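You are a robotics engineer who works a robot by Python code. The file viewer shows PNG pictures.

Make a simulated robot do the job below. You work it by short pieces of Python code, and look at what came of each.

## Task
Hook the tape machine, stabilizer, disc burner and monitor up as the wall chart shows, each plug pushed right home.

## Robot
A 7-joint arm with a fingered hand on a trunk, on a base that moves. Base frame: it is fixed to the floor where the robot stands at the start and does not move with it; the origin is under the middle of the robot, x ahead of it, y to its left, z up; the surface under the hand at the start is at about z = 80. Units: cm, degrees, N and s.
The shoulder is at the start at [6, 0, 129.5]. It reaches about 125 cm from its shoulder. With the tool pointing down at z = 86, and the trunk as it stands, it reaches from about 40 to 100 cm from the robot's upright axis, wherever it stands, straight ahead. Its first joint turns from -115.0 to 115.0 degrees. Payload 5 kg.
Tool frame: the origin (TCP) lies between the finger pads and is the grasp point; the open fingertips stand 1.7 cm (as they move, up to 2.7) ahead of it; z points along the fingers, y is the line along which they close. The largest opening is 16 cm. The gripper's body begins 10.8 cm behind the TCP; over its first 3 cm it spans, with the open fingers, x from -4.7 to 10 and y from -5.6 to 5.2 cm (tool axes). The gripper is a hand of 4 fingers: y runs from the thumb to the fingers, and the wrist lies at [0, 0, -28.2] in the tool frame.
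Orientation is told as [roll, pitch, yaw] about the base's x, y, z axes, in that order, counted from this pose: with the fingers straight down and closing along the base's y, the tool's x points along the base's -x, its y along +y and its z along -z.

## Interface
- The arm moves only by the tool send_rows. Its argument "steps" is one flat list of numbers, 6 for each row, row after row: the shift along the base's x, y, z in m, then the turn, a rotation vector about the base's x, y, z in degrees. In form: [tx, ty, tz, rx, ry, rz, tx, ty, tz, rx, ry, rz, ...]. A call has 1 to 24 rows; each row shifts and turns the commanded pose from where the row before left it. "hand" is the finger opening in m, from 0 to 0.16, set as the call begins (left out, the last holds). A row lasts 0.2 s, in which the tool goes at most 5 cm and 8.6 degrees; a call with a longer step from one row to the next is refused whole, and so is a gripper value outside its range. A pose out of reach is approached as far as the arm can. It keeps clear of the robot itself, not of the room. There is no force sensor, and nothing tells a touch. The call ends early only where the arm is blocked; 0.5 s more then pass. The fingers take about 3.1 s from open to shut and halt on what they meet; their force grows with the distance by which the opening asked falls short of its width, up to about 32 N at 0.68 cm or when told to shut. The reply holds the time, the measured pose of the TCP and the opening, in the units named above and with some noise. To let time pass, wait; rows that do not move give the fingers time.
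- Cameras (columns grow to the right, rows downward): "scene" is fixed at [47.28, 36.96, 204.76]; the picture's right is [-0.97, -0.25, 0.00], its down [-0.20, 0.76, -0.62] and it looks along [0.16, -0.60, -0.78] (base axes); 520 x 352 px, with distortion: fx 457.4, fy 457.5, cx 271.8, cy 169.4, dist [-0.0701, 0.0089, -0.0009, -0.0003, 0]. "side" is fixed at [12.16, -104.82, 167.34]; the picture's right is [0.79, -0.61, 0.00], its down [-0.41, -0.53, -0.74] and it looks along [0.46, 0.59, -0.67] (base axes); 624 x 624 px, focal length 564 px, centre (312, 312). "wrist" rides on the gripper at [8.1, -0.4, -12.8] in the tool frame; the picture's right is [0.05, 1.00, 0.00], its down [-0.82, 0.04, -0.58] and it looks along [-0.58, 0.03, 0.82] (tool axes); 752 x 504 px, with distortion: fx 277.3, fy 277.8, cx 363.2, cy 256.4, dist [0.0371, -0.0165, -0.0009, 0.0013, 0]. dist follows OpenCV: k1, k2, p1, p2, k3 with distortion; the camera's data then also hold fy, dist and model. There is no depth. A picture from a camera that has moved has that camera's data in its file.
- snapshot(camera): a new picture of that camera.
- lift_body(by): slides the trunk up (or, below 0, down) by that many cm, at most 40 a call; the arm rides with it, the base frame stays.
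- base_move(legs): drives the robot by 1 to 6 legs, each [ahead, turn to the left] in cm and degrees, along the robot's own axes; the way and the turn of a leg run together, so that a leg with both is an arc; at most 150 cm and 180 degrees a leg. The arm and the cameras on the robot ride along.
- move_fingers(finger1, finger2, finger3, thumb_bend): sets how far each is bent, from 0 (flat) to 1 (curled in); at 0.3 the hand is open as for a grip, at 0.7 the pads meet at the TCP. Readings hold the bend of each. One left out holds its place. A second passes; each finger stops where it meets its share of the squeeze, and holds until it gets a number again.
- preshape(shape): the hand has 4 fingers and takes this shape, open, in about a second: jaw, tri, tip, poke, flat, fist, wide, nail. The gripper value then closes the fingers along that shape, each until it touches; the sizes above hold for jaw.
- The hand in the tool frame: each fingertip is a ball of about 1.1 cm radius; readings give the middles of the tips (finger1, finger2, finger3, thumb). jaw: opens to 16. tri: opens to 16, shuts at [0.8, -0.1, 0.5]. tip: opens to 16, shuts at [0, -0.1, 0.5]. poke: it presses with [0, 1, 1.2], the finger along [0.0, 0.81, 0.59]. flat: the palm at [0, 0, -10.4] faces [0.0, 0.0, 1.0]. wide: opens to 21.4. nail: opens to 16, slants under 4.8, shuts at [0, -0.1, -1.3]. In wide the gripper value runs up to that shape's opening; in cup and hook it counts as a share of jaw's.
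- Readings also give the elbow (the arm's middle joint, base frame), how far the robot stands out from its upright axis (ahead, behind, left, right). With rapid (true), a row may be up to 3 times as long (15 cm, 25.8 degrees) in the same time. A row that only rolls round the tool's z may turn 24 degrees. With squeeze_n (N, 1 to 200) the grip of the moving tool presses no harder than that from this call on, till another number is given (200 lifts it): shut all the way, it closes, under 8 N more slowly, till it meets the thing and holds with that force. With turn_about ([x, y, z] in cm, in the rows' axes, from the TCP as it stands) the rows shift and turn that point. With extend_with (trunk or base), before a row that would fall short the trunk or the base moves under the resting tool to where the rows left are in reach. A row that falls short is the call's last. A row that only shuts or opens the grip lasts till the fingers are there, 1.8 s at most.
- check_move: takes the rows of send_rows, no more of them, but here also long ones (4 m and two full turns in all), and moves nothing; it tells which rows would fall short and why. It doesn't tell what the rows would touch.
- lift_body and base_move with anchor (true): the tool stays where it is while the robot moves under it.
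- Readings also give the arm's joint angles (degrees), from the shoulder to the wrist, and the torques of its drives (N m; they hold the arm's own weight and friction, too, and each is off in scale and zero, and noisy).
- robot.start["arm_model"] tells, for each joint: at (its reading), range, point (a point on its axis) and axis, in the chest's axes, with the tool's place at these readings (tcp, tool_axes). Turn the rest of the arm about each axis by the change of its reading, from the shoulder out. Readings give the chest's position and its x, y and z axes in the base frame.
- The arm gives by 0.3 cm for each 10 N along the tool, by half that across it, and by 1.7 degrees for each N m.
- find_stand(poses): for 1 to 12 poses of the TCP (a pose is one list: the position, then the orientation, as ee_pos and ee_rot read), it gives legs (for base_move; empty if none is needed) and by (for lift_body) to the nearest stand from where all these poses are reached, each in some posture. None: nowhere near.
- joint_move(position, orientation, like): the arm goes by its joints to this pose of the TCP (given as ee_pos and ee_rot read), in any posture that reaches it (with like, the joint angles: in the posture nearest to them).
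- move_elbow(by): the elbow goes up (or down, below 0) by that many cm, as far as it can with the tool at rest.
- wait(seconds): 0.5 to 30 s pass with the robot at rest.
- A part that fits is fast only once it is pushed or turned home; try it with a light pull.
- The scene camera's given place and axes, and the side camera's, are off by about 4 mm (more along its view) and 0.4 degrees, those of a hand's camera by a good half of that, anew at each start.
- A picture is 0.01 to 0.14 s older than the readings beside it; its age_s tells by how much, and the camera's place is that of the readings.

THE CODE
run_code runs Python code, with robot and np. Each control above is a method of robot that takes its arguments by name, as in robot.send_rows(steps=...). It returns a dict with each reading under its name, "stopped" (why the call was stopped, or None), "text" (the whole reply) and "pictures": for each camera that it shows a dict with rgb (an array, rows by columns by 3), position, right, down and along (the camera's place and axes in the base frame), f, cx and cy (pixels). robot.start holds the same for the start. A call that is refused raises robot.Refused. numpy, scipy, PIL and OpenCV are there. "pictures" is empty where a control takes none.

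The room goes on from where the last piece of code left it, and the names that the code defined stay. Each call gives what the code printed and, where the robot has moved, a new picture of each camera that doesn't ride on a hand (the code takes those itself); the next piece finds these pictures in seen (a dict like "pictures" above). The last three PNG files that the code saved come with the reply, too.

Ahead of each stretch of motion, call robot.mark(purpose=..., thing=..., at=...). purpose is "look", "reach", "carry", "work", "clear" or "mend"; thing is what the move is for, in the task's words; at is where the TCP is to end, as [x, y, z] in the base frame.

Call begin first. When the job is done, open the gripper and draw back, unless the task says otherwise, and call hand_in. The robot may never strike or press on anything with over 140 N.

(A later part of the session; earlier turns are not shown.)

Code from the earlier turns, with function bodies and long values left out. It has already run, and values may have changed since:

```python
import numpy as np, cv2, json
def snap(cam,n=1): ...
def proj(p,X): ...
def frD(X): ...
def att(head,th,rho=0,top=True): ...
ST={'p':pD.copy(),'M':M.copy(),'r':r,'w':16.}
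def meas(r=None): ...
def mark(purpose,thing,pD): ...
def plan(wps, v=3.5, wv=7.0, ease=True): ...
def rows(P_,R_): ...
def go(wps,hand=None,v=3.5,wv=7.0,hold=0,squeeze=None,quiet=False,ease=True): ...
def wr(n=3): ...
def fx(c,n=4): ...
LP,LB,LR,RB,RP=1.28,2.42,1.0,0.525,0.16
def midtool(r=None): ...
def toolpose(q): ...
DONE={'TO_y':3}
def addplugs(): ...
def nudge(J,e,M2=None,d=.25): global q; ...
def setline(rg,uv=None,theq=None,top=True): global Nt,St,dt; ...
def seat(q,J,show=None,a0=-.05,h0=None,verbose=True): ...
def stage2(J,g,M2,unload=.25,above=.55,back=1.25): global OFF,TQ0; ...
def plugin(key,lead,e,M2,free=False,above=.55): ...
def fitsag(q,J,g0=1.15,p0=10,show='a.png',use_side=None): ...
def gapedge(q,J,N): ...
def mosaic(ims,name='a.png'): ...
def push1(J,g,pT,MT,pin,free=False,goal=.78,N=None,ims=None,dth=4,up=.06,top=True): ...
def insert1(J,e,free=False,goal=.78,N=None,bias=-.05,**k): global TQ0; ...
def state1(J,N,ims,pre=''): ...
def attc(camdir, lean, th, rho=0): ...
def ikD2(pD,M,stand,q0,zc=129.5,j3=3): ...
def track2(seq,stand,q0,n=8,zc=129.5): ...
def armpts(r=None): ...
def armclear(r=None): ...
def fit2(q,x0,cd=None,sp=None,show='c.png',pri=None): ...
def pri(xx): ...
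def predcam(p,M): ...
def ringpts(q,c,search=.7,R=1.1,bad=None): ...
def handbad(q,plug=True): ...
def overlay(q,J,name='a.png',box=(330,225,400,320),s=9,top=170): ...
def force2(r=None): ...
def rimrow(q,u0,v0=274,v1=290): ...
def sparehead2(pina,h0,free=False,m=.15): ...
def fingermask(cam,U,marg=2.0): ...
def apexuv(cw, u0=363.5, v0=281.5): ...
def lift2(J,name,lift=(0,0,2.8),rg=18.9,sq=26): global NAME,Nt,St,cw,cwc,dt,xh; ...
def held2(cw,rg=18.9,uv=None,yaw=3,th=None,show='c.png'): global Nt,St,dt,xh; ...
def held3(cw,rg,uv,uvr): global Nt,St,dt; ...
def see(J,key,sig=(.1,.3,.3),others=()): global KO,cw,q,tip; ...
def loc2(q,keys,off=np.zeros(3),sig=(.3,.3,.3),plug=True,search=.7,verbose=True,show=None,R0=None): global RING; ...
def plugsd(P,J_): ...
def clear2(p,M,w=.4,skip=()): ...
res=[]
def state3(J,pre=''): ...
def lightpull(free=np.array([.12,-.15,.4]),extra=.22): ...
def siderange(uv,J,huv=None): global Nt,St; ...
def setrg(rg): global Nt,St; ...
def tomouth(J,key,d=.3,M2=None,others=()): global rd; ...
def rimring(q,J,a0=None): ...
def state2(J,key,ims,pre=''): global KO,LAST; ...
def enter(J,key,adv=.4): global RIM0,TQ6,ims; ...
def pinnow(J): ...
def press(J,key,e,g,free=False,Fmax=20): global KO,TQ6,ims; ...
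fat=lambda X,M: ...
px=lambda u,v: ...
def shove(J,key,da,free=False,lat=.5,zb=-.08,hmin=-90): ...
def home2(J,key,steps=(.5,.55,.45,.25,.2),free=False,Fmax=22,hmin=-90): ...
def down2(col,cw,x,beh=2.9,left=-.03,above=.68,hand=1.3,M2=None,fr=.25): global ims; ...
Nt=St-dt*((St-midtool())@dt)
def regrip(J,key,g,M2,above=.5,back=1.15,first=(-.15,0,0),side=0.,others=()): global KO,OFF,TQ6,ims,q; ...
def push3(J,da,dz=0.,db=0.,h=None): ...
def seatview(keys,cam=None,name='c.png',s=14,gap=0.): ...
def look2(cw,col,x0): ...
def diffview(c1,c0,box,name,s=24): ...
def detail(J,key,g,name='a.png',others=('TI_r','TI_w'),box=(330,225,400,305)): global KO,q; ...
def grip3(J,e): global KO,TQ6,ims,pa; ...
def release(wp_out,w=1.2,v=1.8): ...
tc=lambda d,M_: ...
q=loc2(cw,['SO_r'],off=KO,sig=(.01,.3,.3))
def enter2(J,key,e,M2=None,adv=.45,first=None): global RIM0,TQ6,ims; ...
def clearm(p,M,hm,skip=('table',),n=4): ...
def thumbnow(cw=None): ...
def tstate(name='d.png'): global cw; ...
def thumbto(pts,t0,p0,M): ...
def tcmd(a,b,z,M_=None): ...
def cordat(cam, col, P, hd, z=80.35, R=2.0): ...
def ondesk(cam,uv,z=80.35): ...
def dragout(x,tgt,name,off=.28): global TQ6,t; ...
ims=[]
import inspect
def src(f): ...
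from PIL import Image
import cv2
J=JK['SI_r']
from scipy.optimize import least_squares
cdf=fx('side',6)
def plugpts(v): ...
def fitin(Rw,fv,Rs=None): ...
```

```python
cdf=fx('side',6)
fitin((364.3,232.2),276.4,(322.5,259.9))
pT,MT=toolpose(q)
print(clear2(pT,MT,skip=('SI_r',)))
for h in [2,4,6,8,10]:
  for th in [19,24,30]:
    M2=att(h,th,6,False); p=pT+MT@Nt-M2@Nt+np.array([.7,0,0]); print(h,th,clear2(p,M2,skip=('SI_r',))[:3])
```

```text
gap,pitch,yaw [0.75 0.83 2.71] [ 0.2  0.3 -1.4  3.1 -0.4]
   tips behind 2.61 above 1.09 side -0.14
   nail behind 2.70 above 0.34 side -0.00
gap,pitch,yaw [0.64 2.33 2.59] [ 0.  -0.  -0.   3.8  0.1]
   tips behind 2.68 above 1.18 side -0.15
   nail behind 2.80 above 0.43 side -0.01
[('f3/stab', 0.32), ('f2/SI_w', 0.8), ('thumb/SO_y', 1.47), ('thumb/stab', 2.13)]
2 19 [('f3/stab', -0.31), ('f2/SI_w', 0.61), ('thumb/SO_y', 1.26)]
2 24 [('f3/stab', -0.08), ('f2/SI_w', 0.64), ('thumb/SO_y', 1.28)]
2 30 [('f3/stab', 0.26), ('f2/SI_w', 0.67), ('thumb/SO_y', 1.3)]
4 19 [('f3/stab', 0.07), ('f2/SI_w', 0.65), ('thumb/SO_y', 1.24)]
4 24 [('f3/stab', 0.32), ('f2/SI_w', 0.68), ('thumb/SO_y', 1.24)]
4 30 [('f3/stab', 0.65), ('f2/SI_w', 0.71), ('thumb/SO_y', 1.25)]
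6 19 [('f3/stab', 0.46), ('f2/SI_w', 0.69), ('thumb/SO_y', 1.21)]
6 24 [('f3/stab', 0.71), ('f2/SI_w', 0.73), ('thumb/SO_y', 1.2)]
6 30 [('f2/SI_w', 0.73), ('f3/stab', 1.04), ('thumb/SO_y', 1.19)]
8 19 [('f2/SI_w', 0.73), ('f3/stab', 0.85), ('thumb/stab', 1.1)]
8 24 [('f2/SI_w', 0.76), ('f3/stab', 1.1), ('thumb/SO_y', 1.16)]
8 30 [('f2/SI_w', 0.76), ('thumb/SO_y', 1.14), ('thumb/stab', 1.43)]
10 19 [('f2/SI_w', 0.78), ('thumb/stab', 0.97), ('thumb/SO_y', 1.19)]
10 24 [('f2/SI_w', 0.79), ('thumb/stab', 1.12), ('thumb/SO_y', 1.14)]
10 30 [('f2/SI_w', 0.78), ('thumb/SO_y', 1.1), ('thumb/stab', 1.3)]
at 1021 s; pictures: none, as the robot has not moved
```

```python
M2=att(5.5,21.5,6,False);M=ST['M']
p1=ST['p']+M@Nt-M2@Nt+np.array([.55,.12,-.04])
go([(p1,M2)],v=.2,wv=1.2,quiet=True)
r=state2(J,'SI_r',ims,'push');mosaic(ims)
detail(J,'SI_r',.4,name='c.png',others=('TI_r',),box=(330,215,400,305))
print(clear2(*toolpose(q),skip=('SI_r',)))
```

```text
push F [10.3  5.3  3.7] t7 -0.19 pinch [-3.19 -0.37  1.2 ] nail [-0.08  0.38] sep 2.60 slip -2.3px gap vis 0.23 kin 0.14 (28 5) []
rings [('TI_r', 50, 1.059, 90)] off [-0.3  -0.14 -0.33] rms 0.38
pinch [-3.2  -0.49  1.06] [ 4.67 21.39  5.85]
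[('f2/SI_w', 0.76), ('f3/stab', 0.78), ('thumb/SO_y', 1.31), ('thumb/stab', 1.88)]
at 1022 s; pictures: scene, side, a.png, c.png, b.png
```

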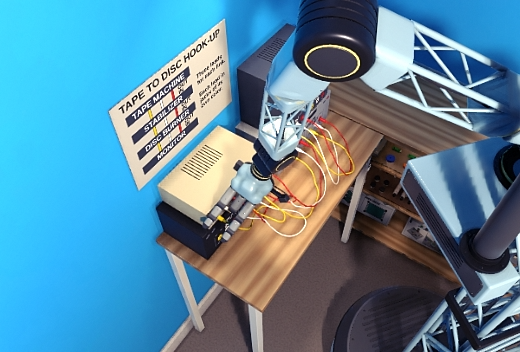

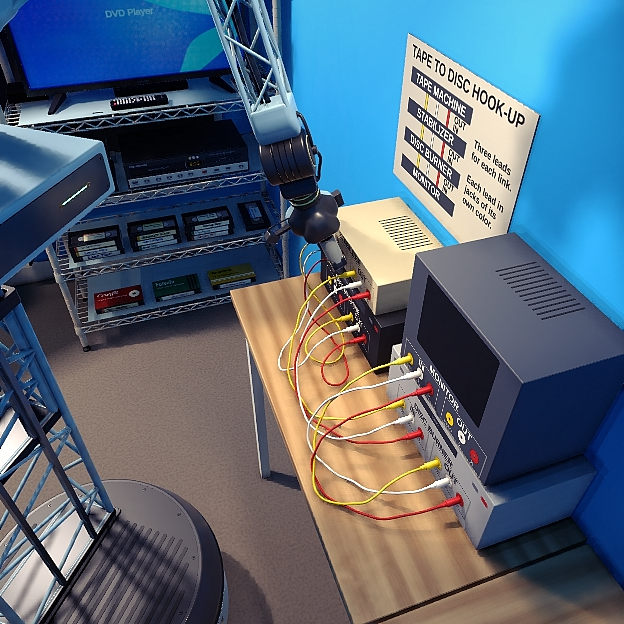

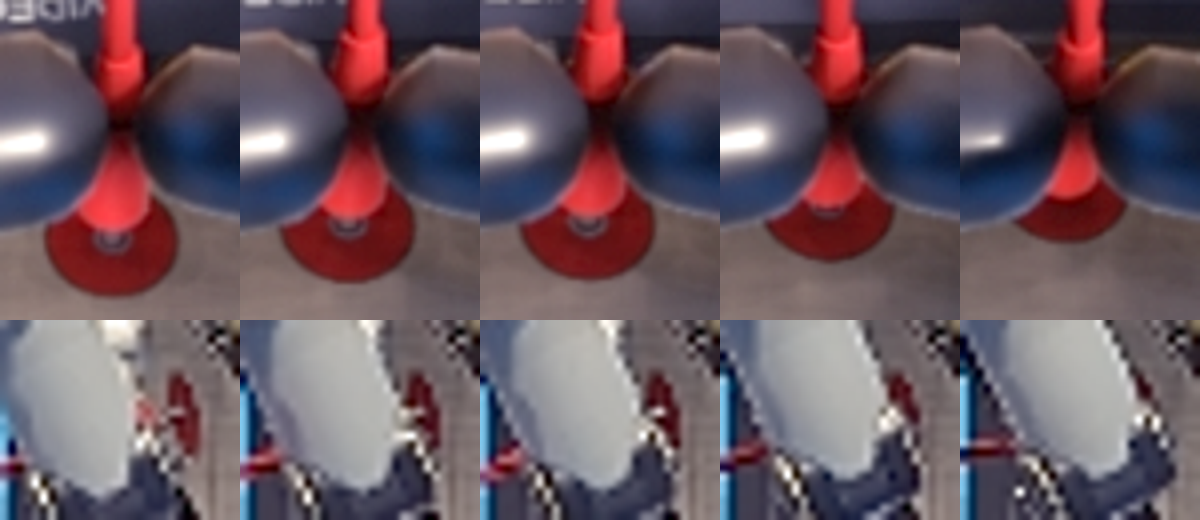

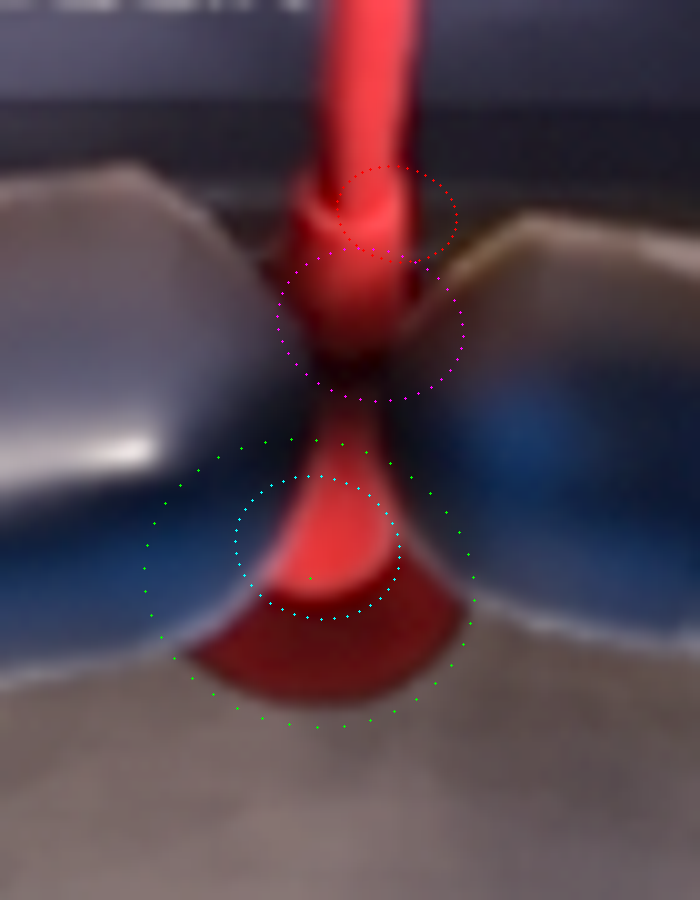

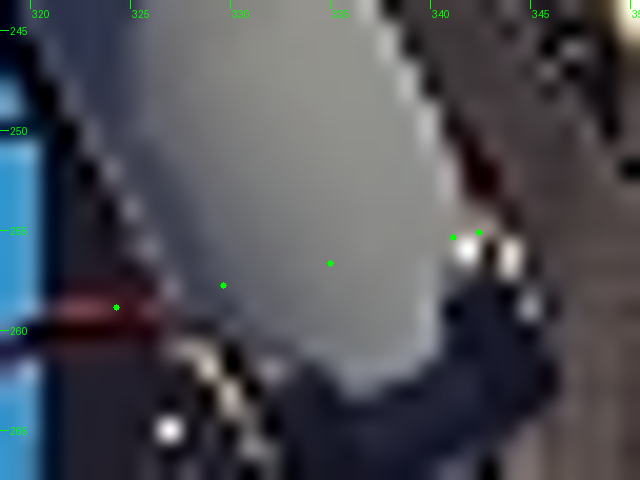

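```python
go([(ST['p']+np.array([.45,-.02,-.06]),ST['M'])],v=.2,quiet=True)
r=state2(J,'SI_r',ims,'push');mosaic(ims)
detail(J,'SI_r',0.,name='c.png',others=('TI_r',),box=(330,215,400,305))
print(clear2(*toolpose(q),skip=('SI_r',)))
```

```text
push F [11.9  5.9  1.5] t7 -0.18 pinch [-2.62 -0.25  1.25] nail [-0.08  0.5 ] sep 2.50 slip 1.5px gap vis -0.26 kin -0.42 (24 5) []
rings [('TI_r', 49, 1.056, 90)] off [-0.3  -0.09 -0.44] rms 0.43
pinch [-2.63 -0.32  1.  ] [ 4.55 21.58  5.86]
[('f3/stab', 0.26), ('f2/SI_w', 0.61), ('thumb/SO_y', 1.21), ('thumb/stab', 1.35)]
at 1023 s; pictures: scene, side, a.png, c.png, b.png
```

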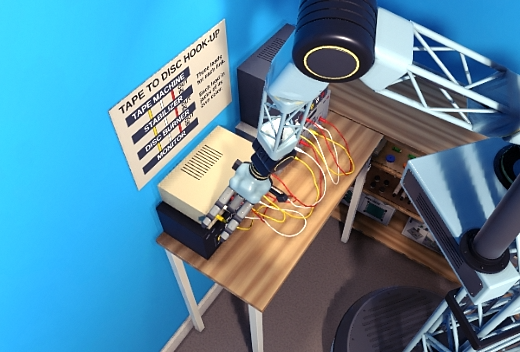

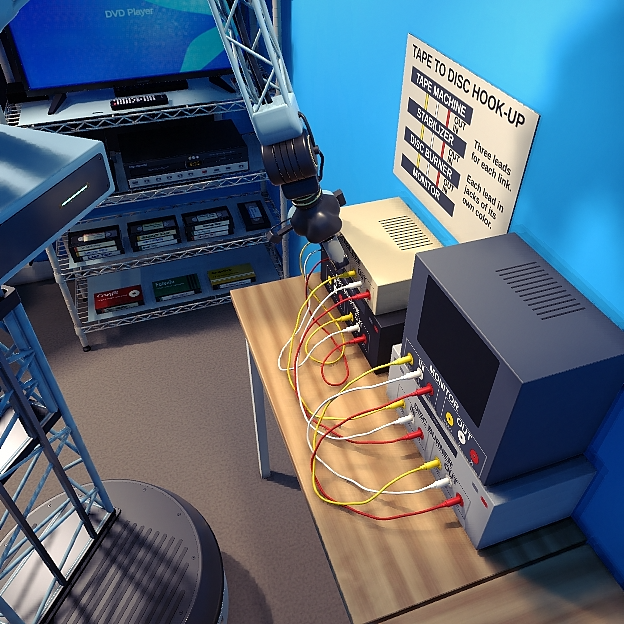

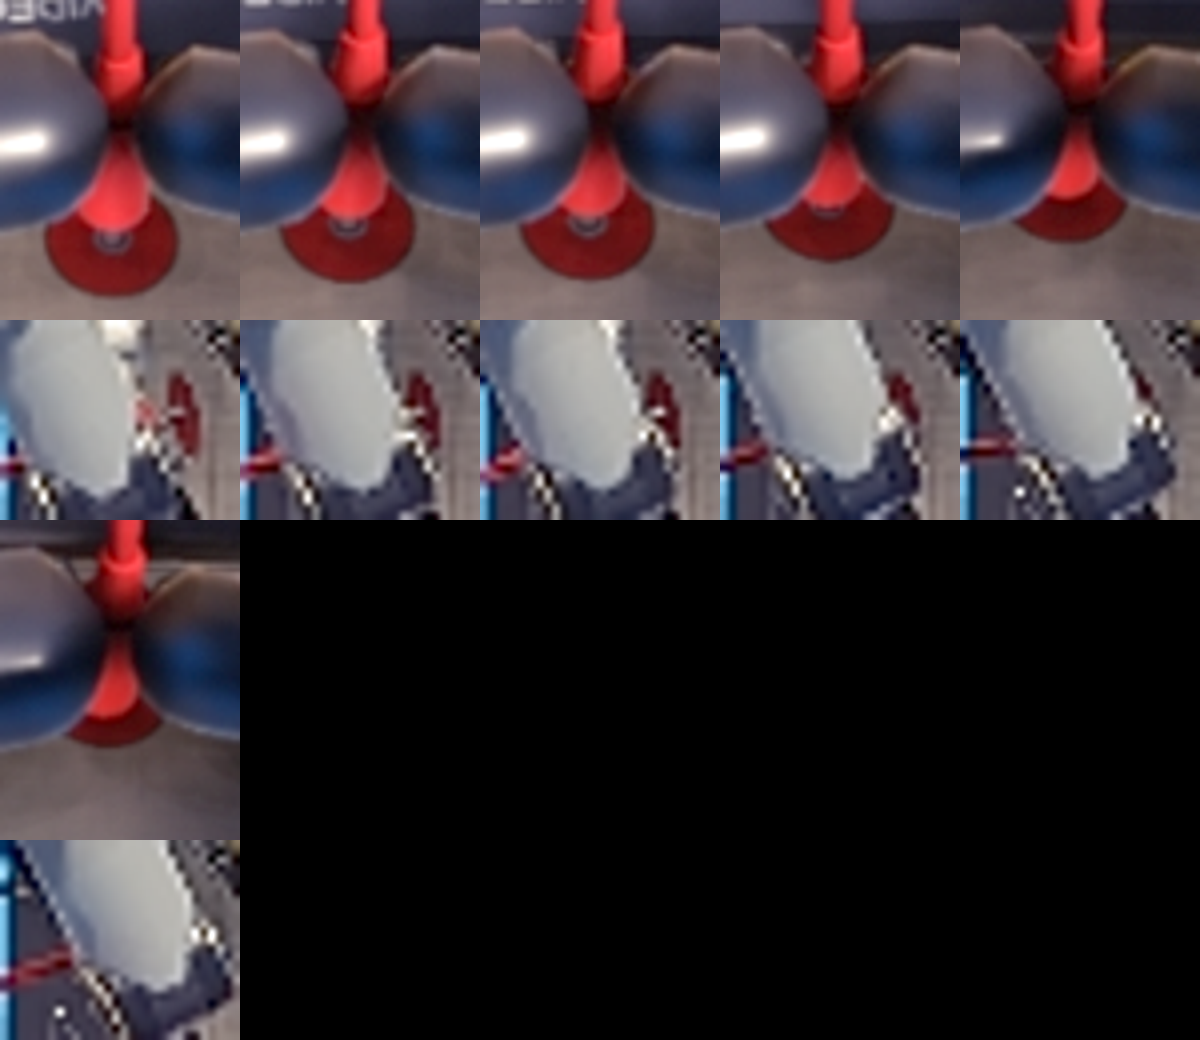

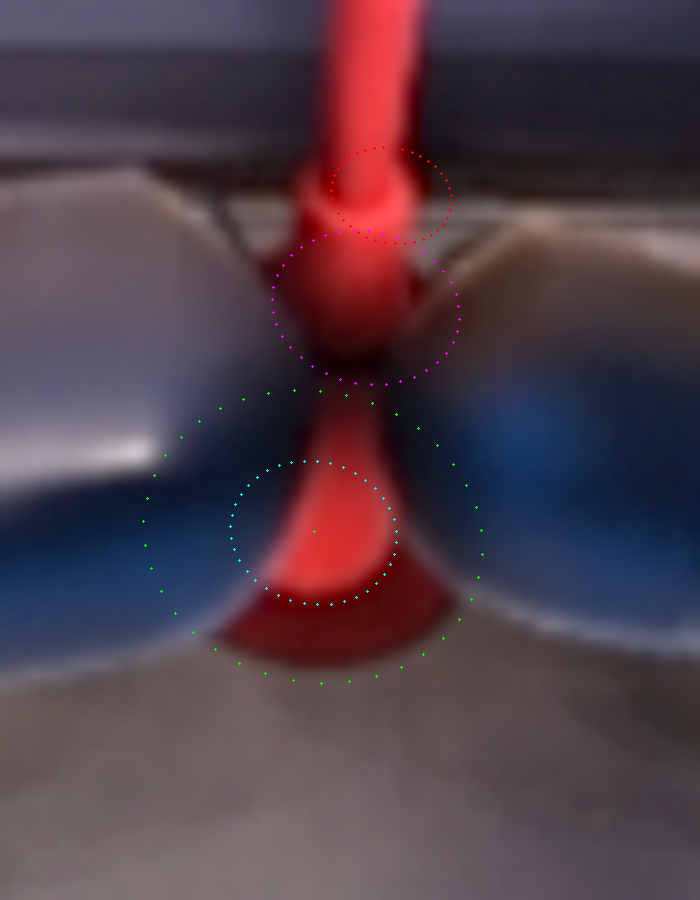

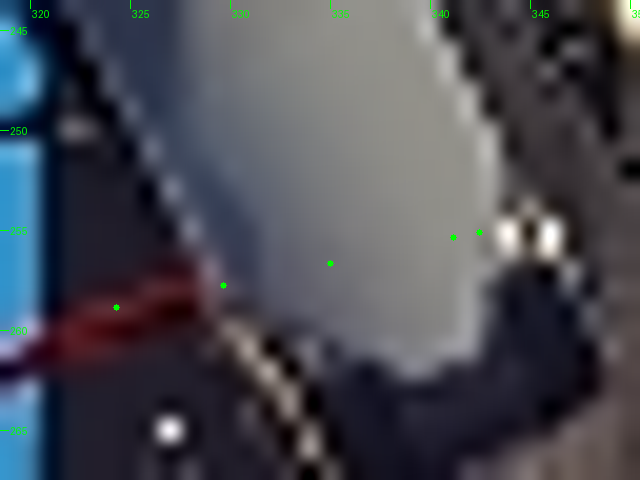

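```python
M2=att(6.3,21.8,6,False);M=ST['M']
p1=ST['p']+M@Nt-M2@Nt+np.array([.22,-.03,-.05])
go([(p1,M2)],v=.2,wv=1.2,quiet=True)
ims=ims[-2:]
r=state2(J,'SI_r',ims,'push');mosaic(ims)
detail(J,'SI_r',0.,name='c.png',others=('TI_r',),box=(330,215,400,305))
print(clear2(*toolpose(q),skip=('SI_r',)))
```

```text
push F [15.6  5.1  2.5] t7 -0.36 pinch [-2.79 -0.24  1.16] nail [-0.08  0.42] sep 2.50 slip 1.4px gap vis -0.31 kin -0.24 (24 3) []
rings [('TI_r', 54, 1.086, 108)] off [-0.28 -0.19 -0.1 ] rms 0.42
pinch [-2.78 -0.42  1.25] [ 5.6  21.61  5.91]
[('f3/stab', 0.58), ('f2/SI_w', 0.95), ('thumb/SO_y', 1.3), ('thumb/stab', 1.43)]
at 1024 s; pictures: scene, side, a.png, c.png, b.png
```

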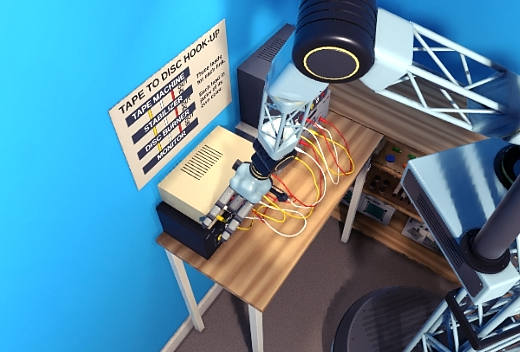

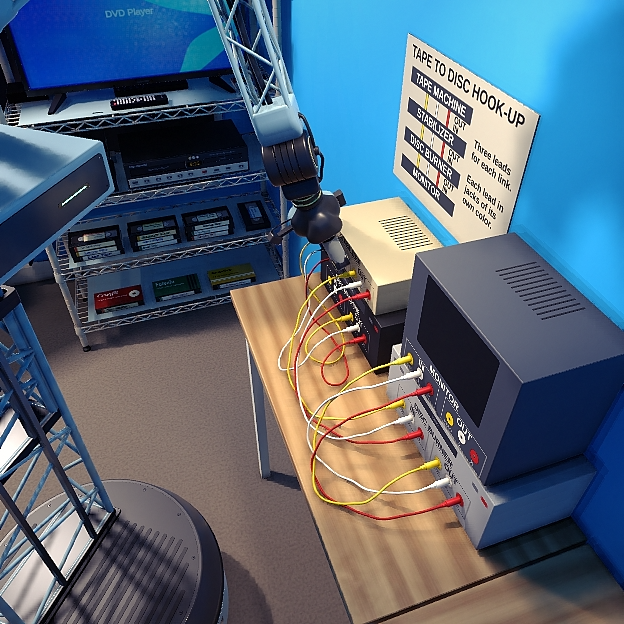

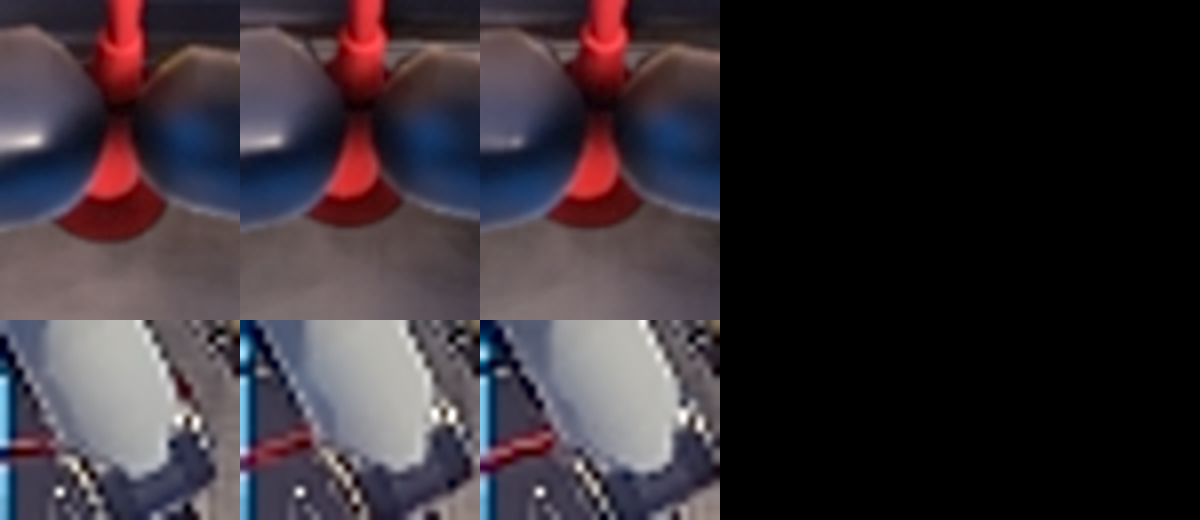

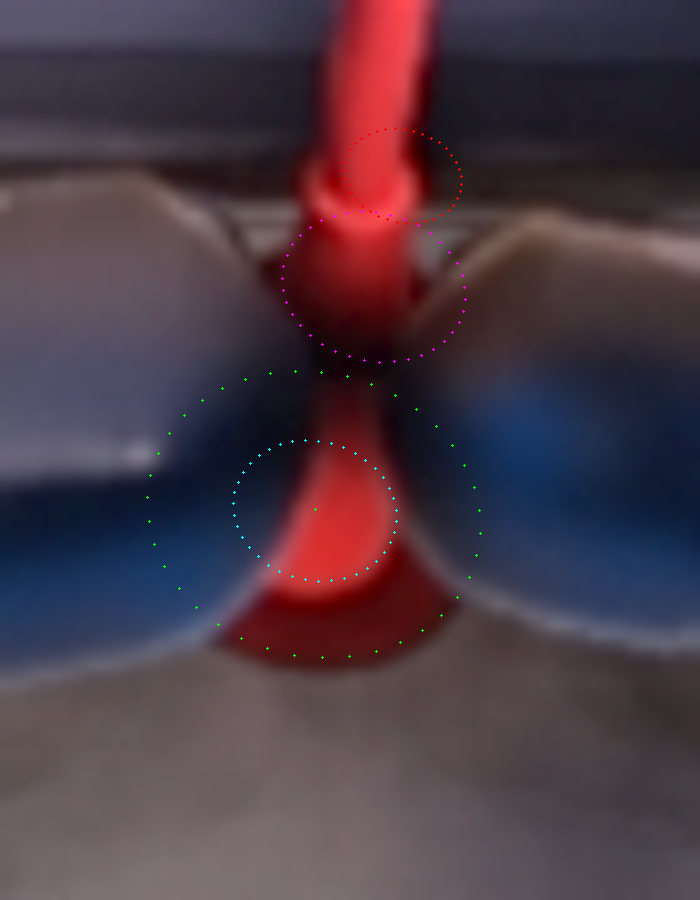

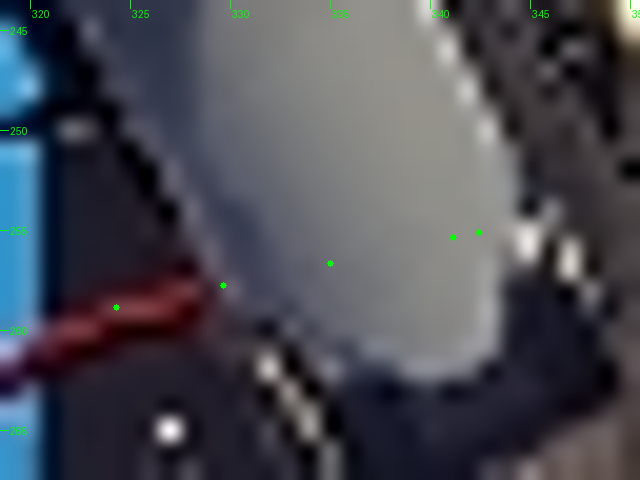

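```python
print(meas()[0]-ST['p'])
lightpull(np.array([.15,-.12,.5]),.45)
r=state2(J,'SI_r',ims,'pull');mosaic(ims)
detail(J,'SI_r',0.,name='c.png',others=('TI_r',),box=(330,215,400,305))
```

```text
[-0.48 -0.52  0.59]
pull F [-12.2   0.7   4.1] t7 -0.03 pinch [-2.83 -0.23  1.05] nail [-0.06  0.31] sep 2.50 slip 1.4px gap vis -0.28 kin -0.20 (23 4) []
rings [('TI_r', 54, 1.087, 115)] off [-0.28 -0.24 -0.  ] rms 0.39
pinch [-2.82 -0.45  1.23] [ 5.92 21.92  6.08]
at 1025 s; pictures: scene, side, a.png, c.png, b.png
```

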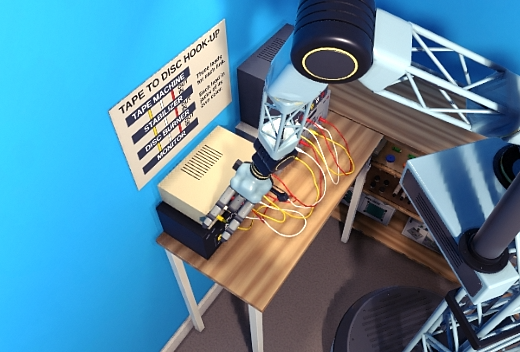

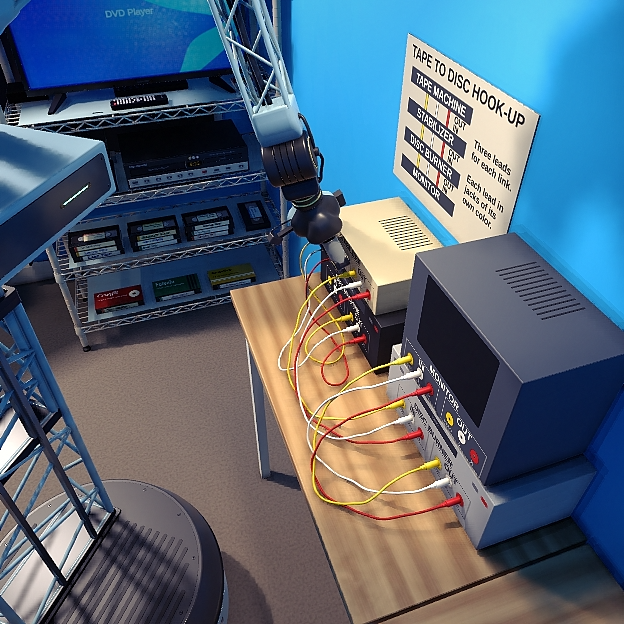

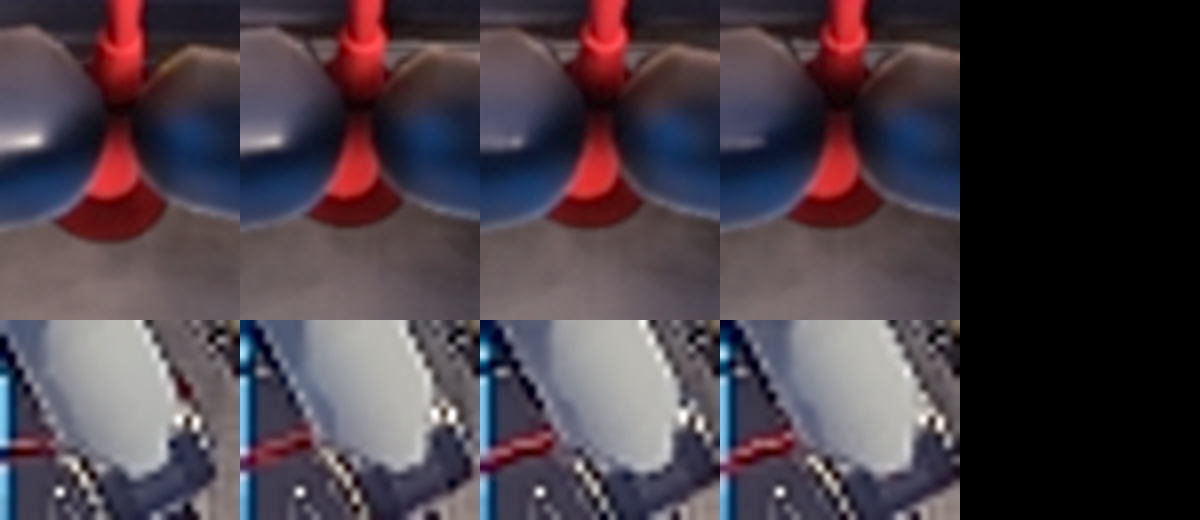

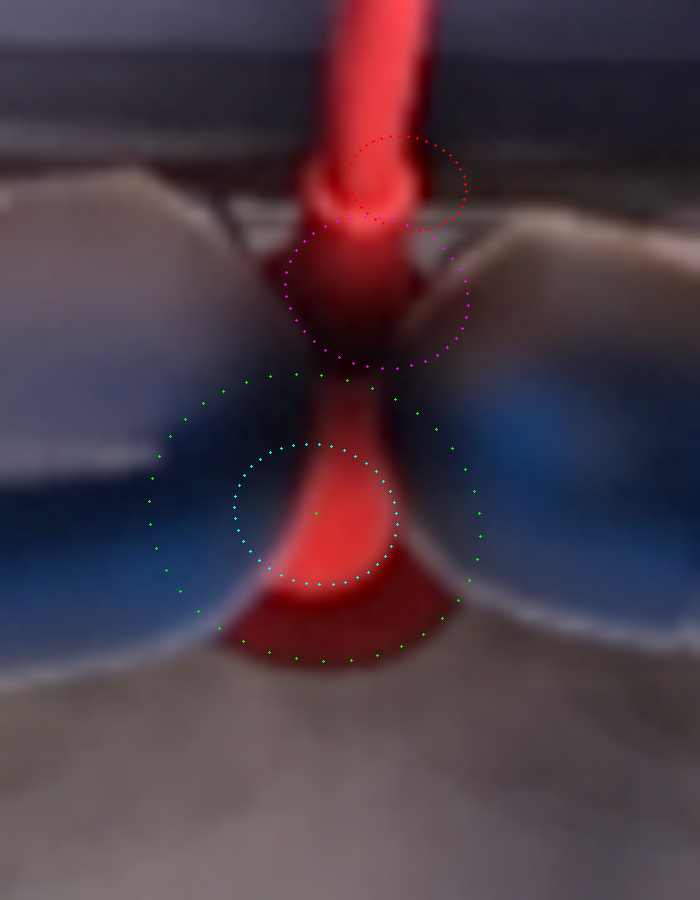

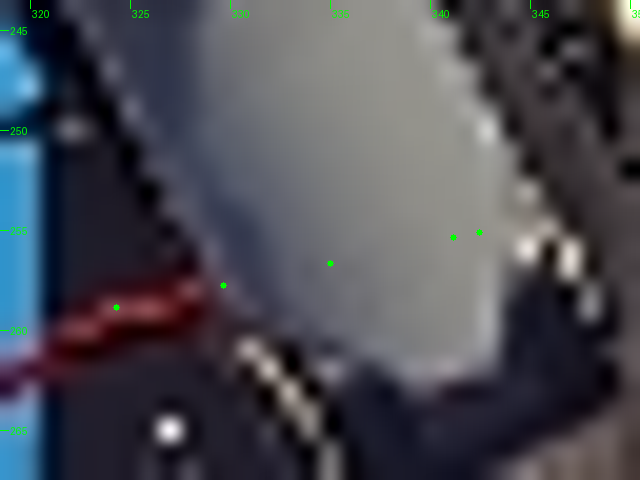

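```python
DONE['SI_r']=1;addplugs()
p0=ST['p'].copy();M0=ST['M'].copy()
w1=[(p0+np.array([-.4,0,2.6]),M0),(p0+np.array([-4.5,0,5.5]),att(4,20,3,False))]
release(w1,w=1.2)
cw=wr(6)
Image.fromarray(cv2.resize(cw['rgb'].astype(np.uint8),None,fx=1.6,fy=1.6,interpolation=cv2.INTER_CUBIC)).save('a.png')
seatview(['SI_y','SI_w','SI_r','SO_y','SO_w','SO_r','TO_y','TO_w','TO_r'],name='b.png')
```

```text
at 1028 s; pictures: scene, side, a.png, b.png
```

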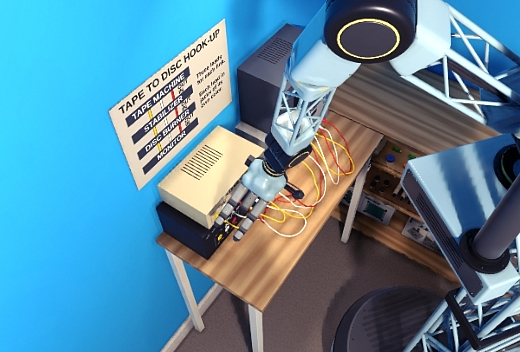

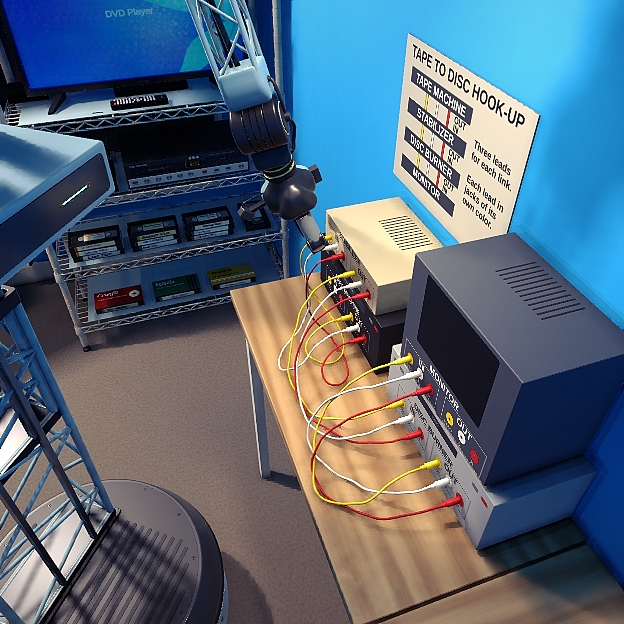

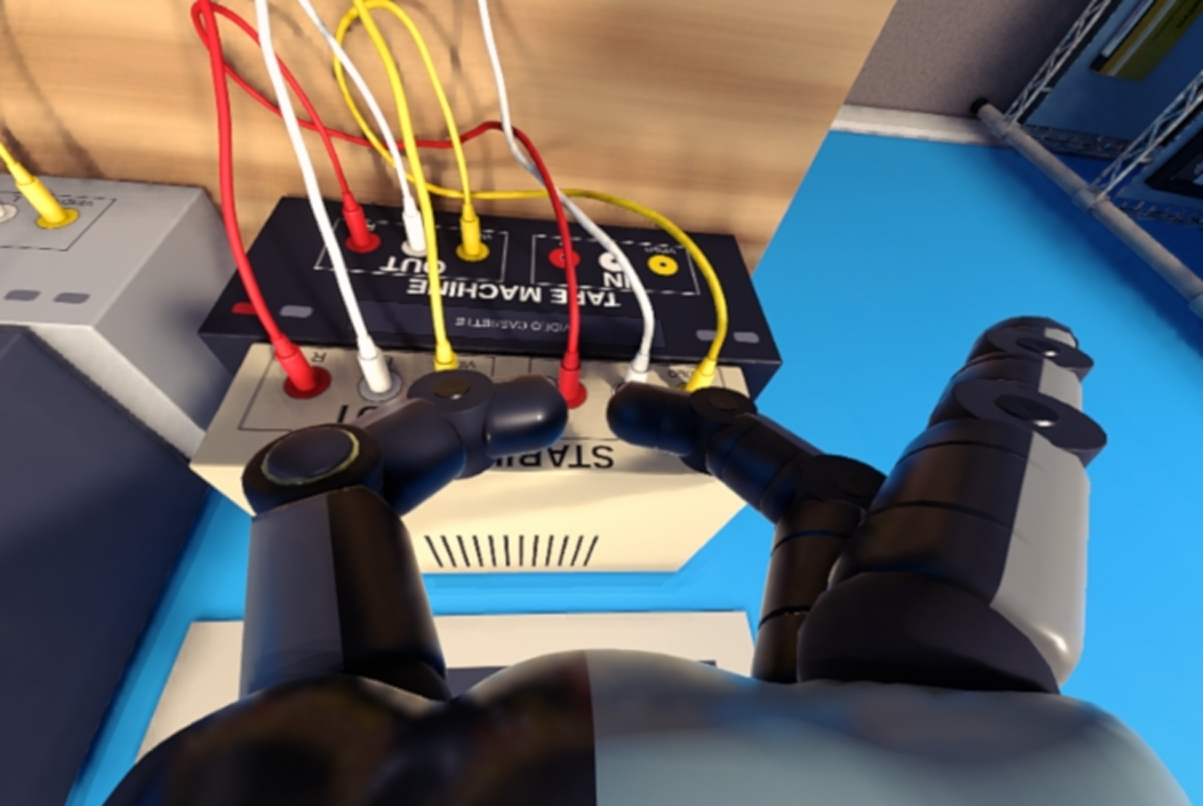

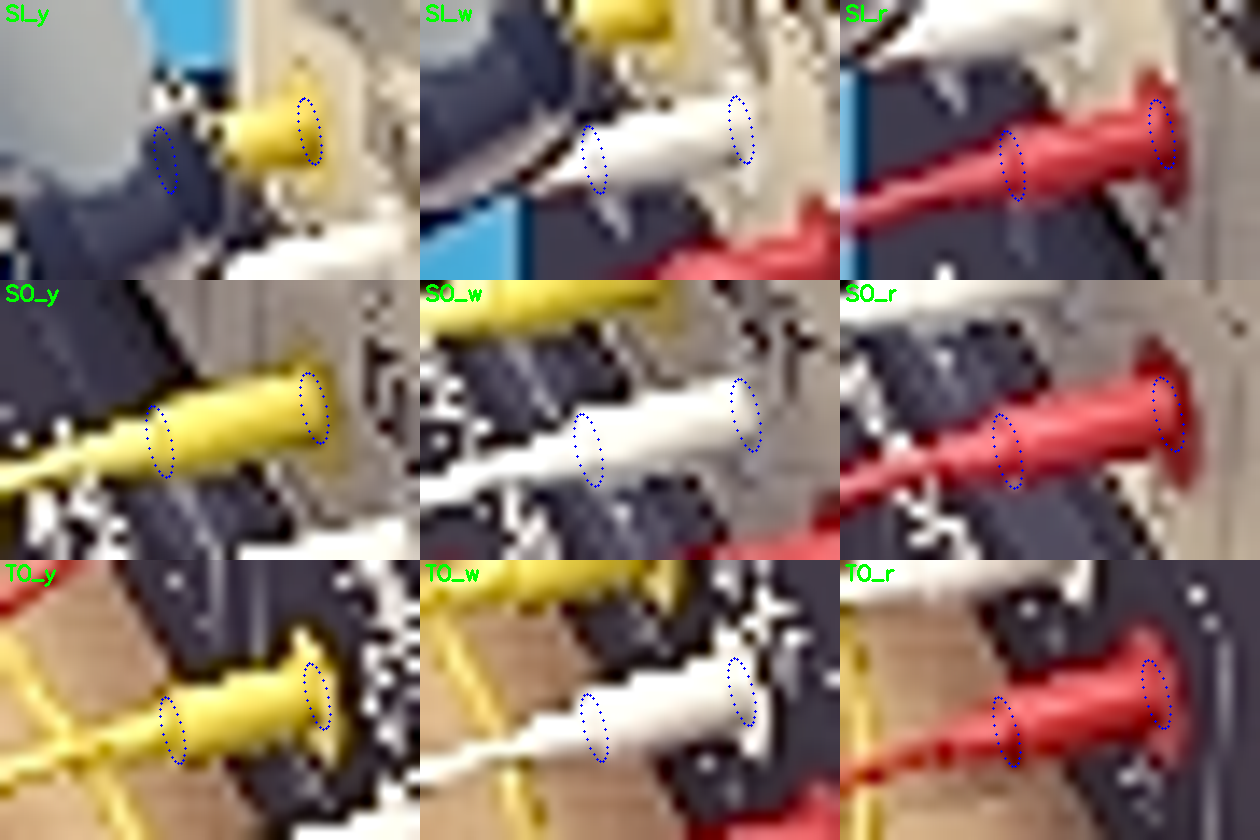

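```python
seatview(['BI_y','BI_w','BI_r','BO_y','BO_w','BO_r','MI_y','MI_w','MI_r'],name='a.png')
cd=fx('side',8)
im=cd['rgb'].astype(np.uint8)
A=cv2.resize(im[25:250,385:550],None,fx=4,fy=4,interpolation=cv2.INTER_CUBIC)
B=cv2.resize(im[325:550,290:515],None,fx=4,fy=4,interpolation=cv2.INTER_CUBIC)
Image.fromarray(np.hstack([A,B])).save('b.png')
c=cv2.resize(cw['rgb'][110:270,150:470].astype(np.uint8),None,fx=4.5,fy=4.5,interpolation=cv2.INTER_CUBIC)
Image.fromarray(c).save('c.png')
```

```text
at 1028 s; pictures: a.png, b.png, c.png
```

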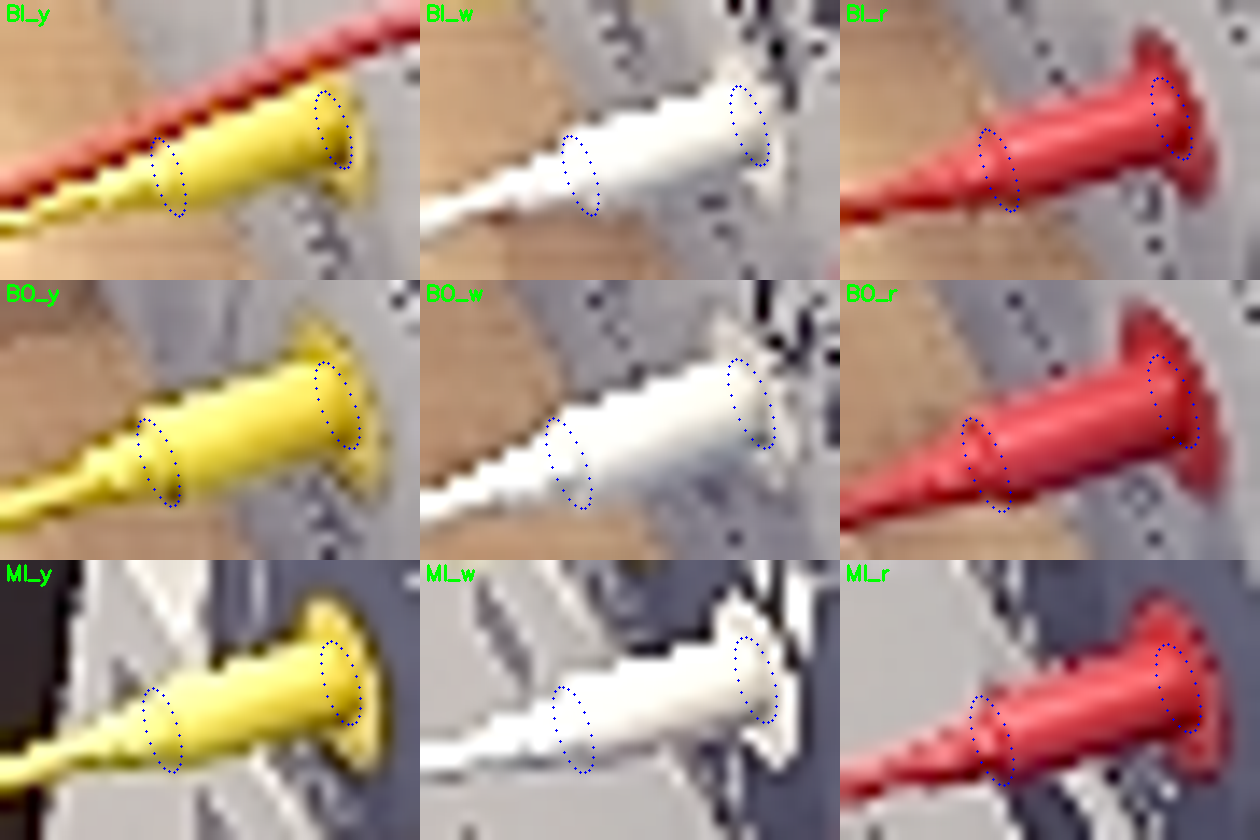

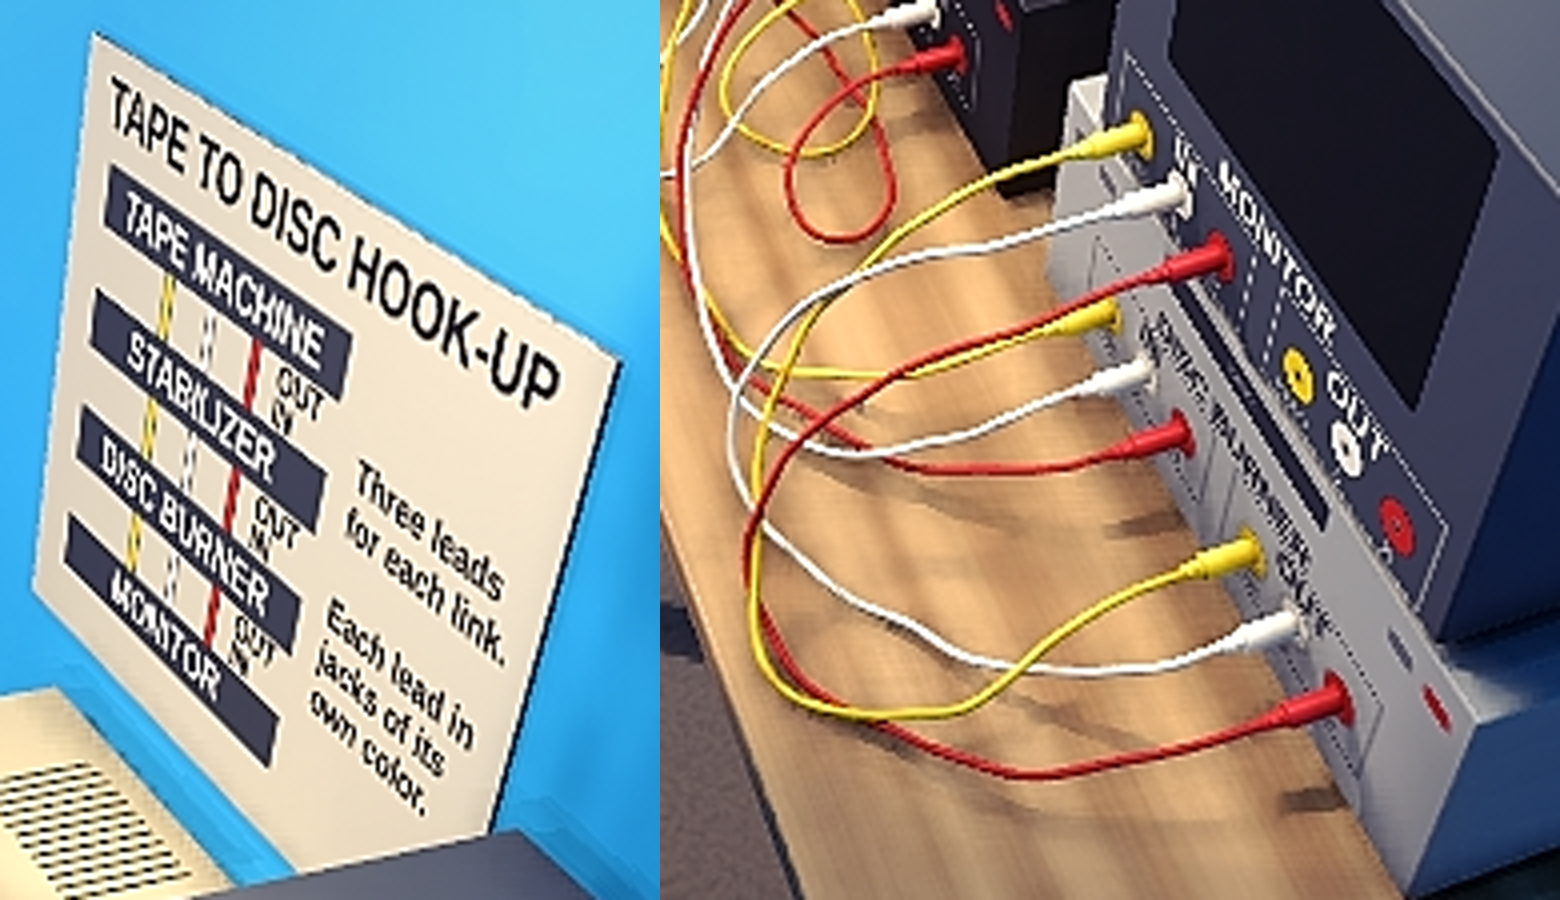

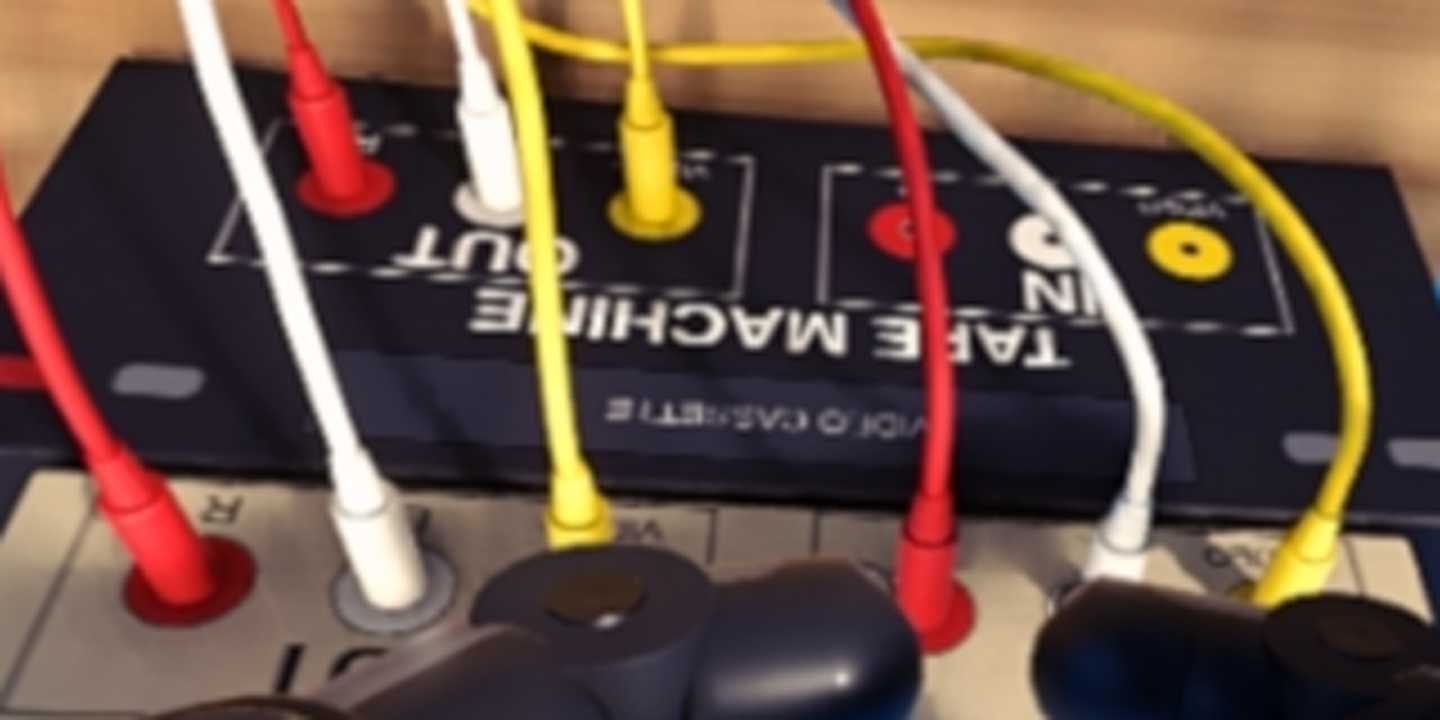

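```python
wps=[(np.array([-11.5,23.7,106.]),att(3,20,1,False)),(np.array([-18,23.5,114.]),att(2,20,0,False))]
P_,R_=plan(wps,v=2.6,wv=5)
rs=rows(P_,R_) if len(inspect.signature(rows).parameters)==2 else None
try:
    print(robot.check_move(steps=[float(v) for r_ in rs for v in r_])['text'][:400])
except Exception as e: print('check',e)
mark('clear',"the finished hook-up",wps[-1][0])
go(wps,hand=12.,v=2.6,wv=5,squeeze=200)
cw=wr(6)
Image.fromarray(cv2.resize(cw['rgb'].astype(np.uint8),None,fx=1.8,fy=1.8,interpolation=cv2.INTER_CUBIC)).save('a.png')
seatview(['SI_y','SI_w','SI_r','SO_y','SO_w','SO_r','TO_y','TO_w','TO_r'],name='b.png')
```

```text
every row is in reach
fingertips at the last pose, as now bent (base frame): [[60.7, -13.9, 114.9], [60.3, -25.1, 115.7], [66.1, -15.6, 117.0], [59.2, -28.5, 115.8]]
t 1030.1 tcp [-17.91  23.42 114.85] err [ 0.09 -0.08  0.85] rot err [-0.19 -0.01 -0.16] w 11.8 stop None
  q [-90.4, 31.4, -26.5, 138.4, -36.7, -6.0, -23.4] tq [-0.23, -30.23, -2.52, -5.43, 0.2, -0.36, -0.01] 
  tips [[3.0, 12.48, -1.39], [0.01, 7.04, 0.59], [-3.02, 12.59, -1.45], [0.06, -7.19, 0.39]] bend [0.01, 0.4, 0.01, 0.41]
at 1030 s; pictures: scene, side, a.png, b.png
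```

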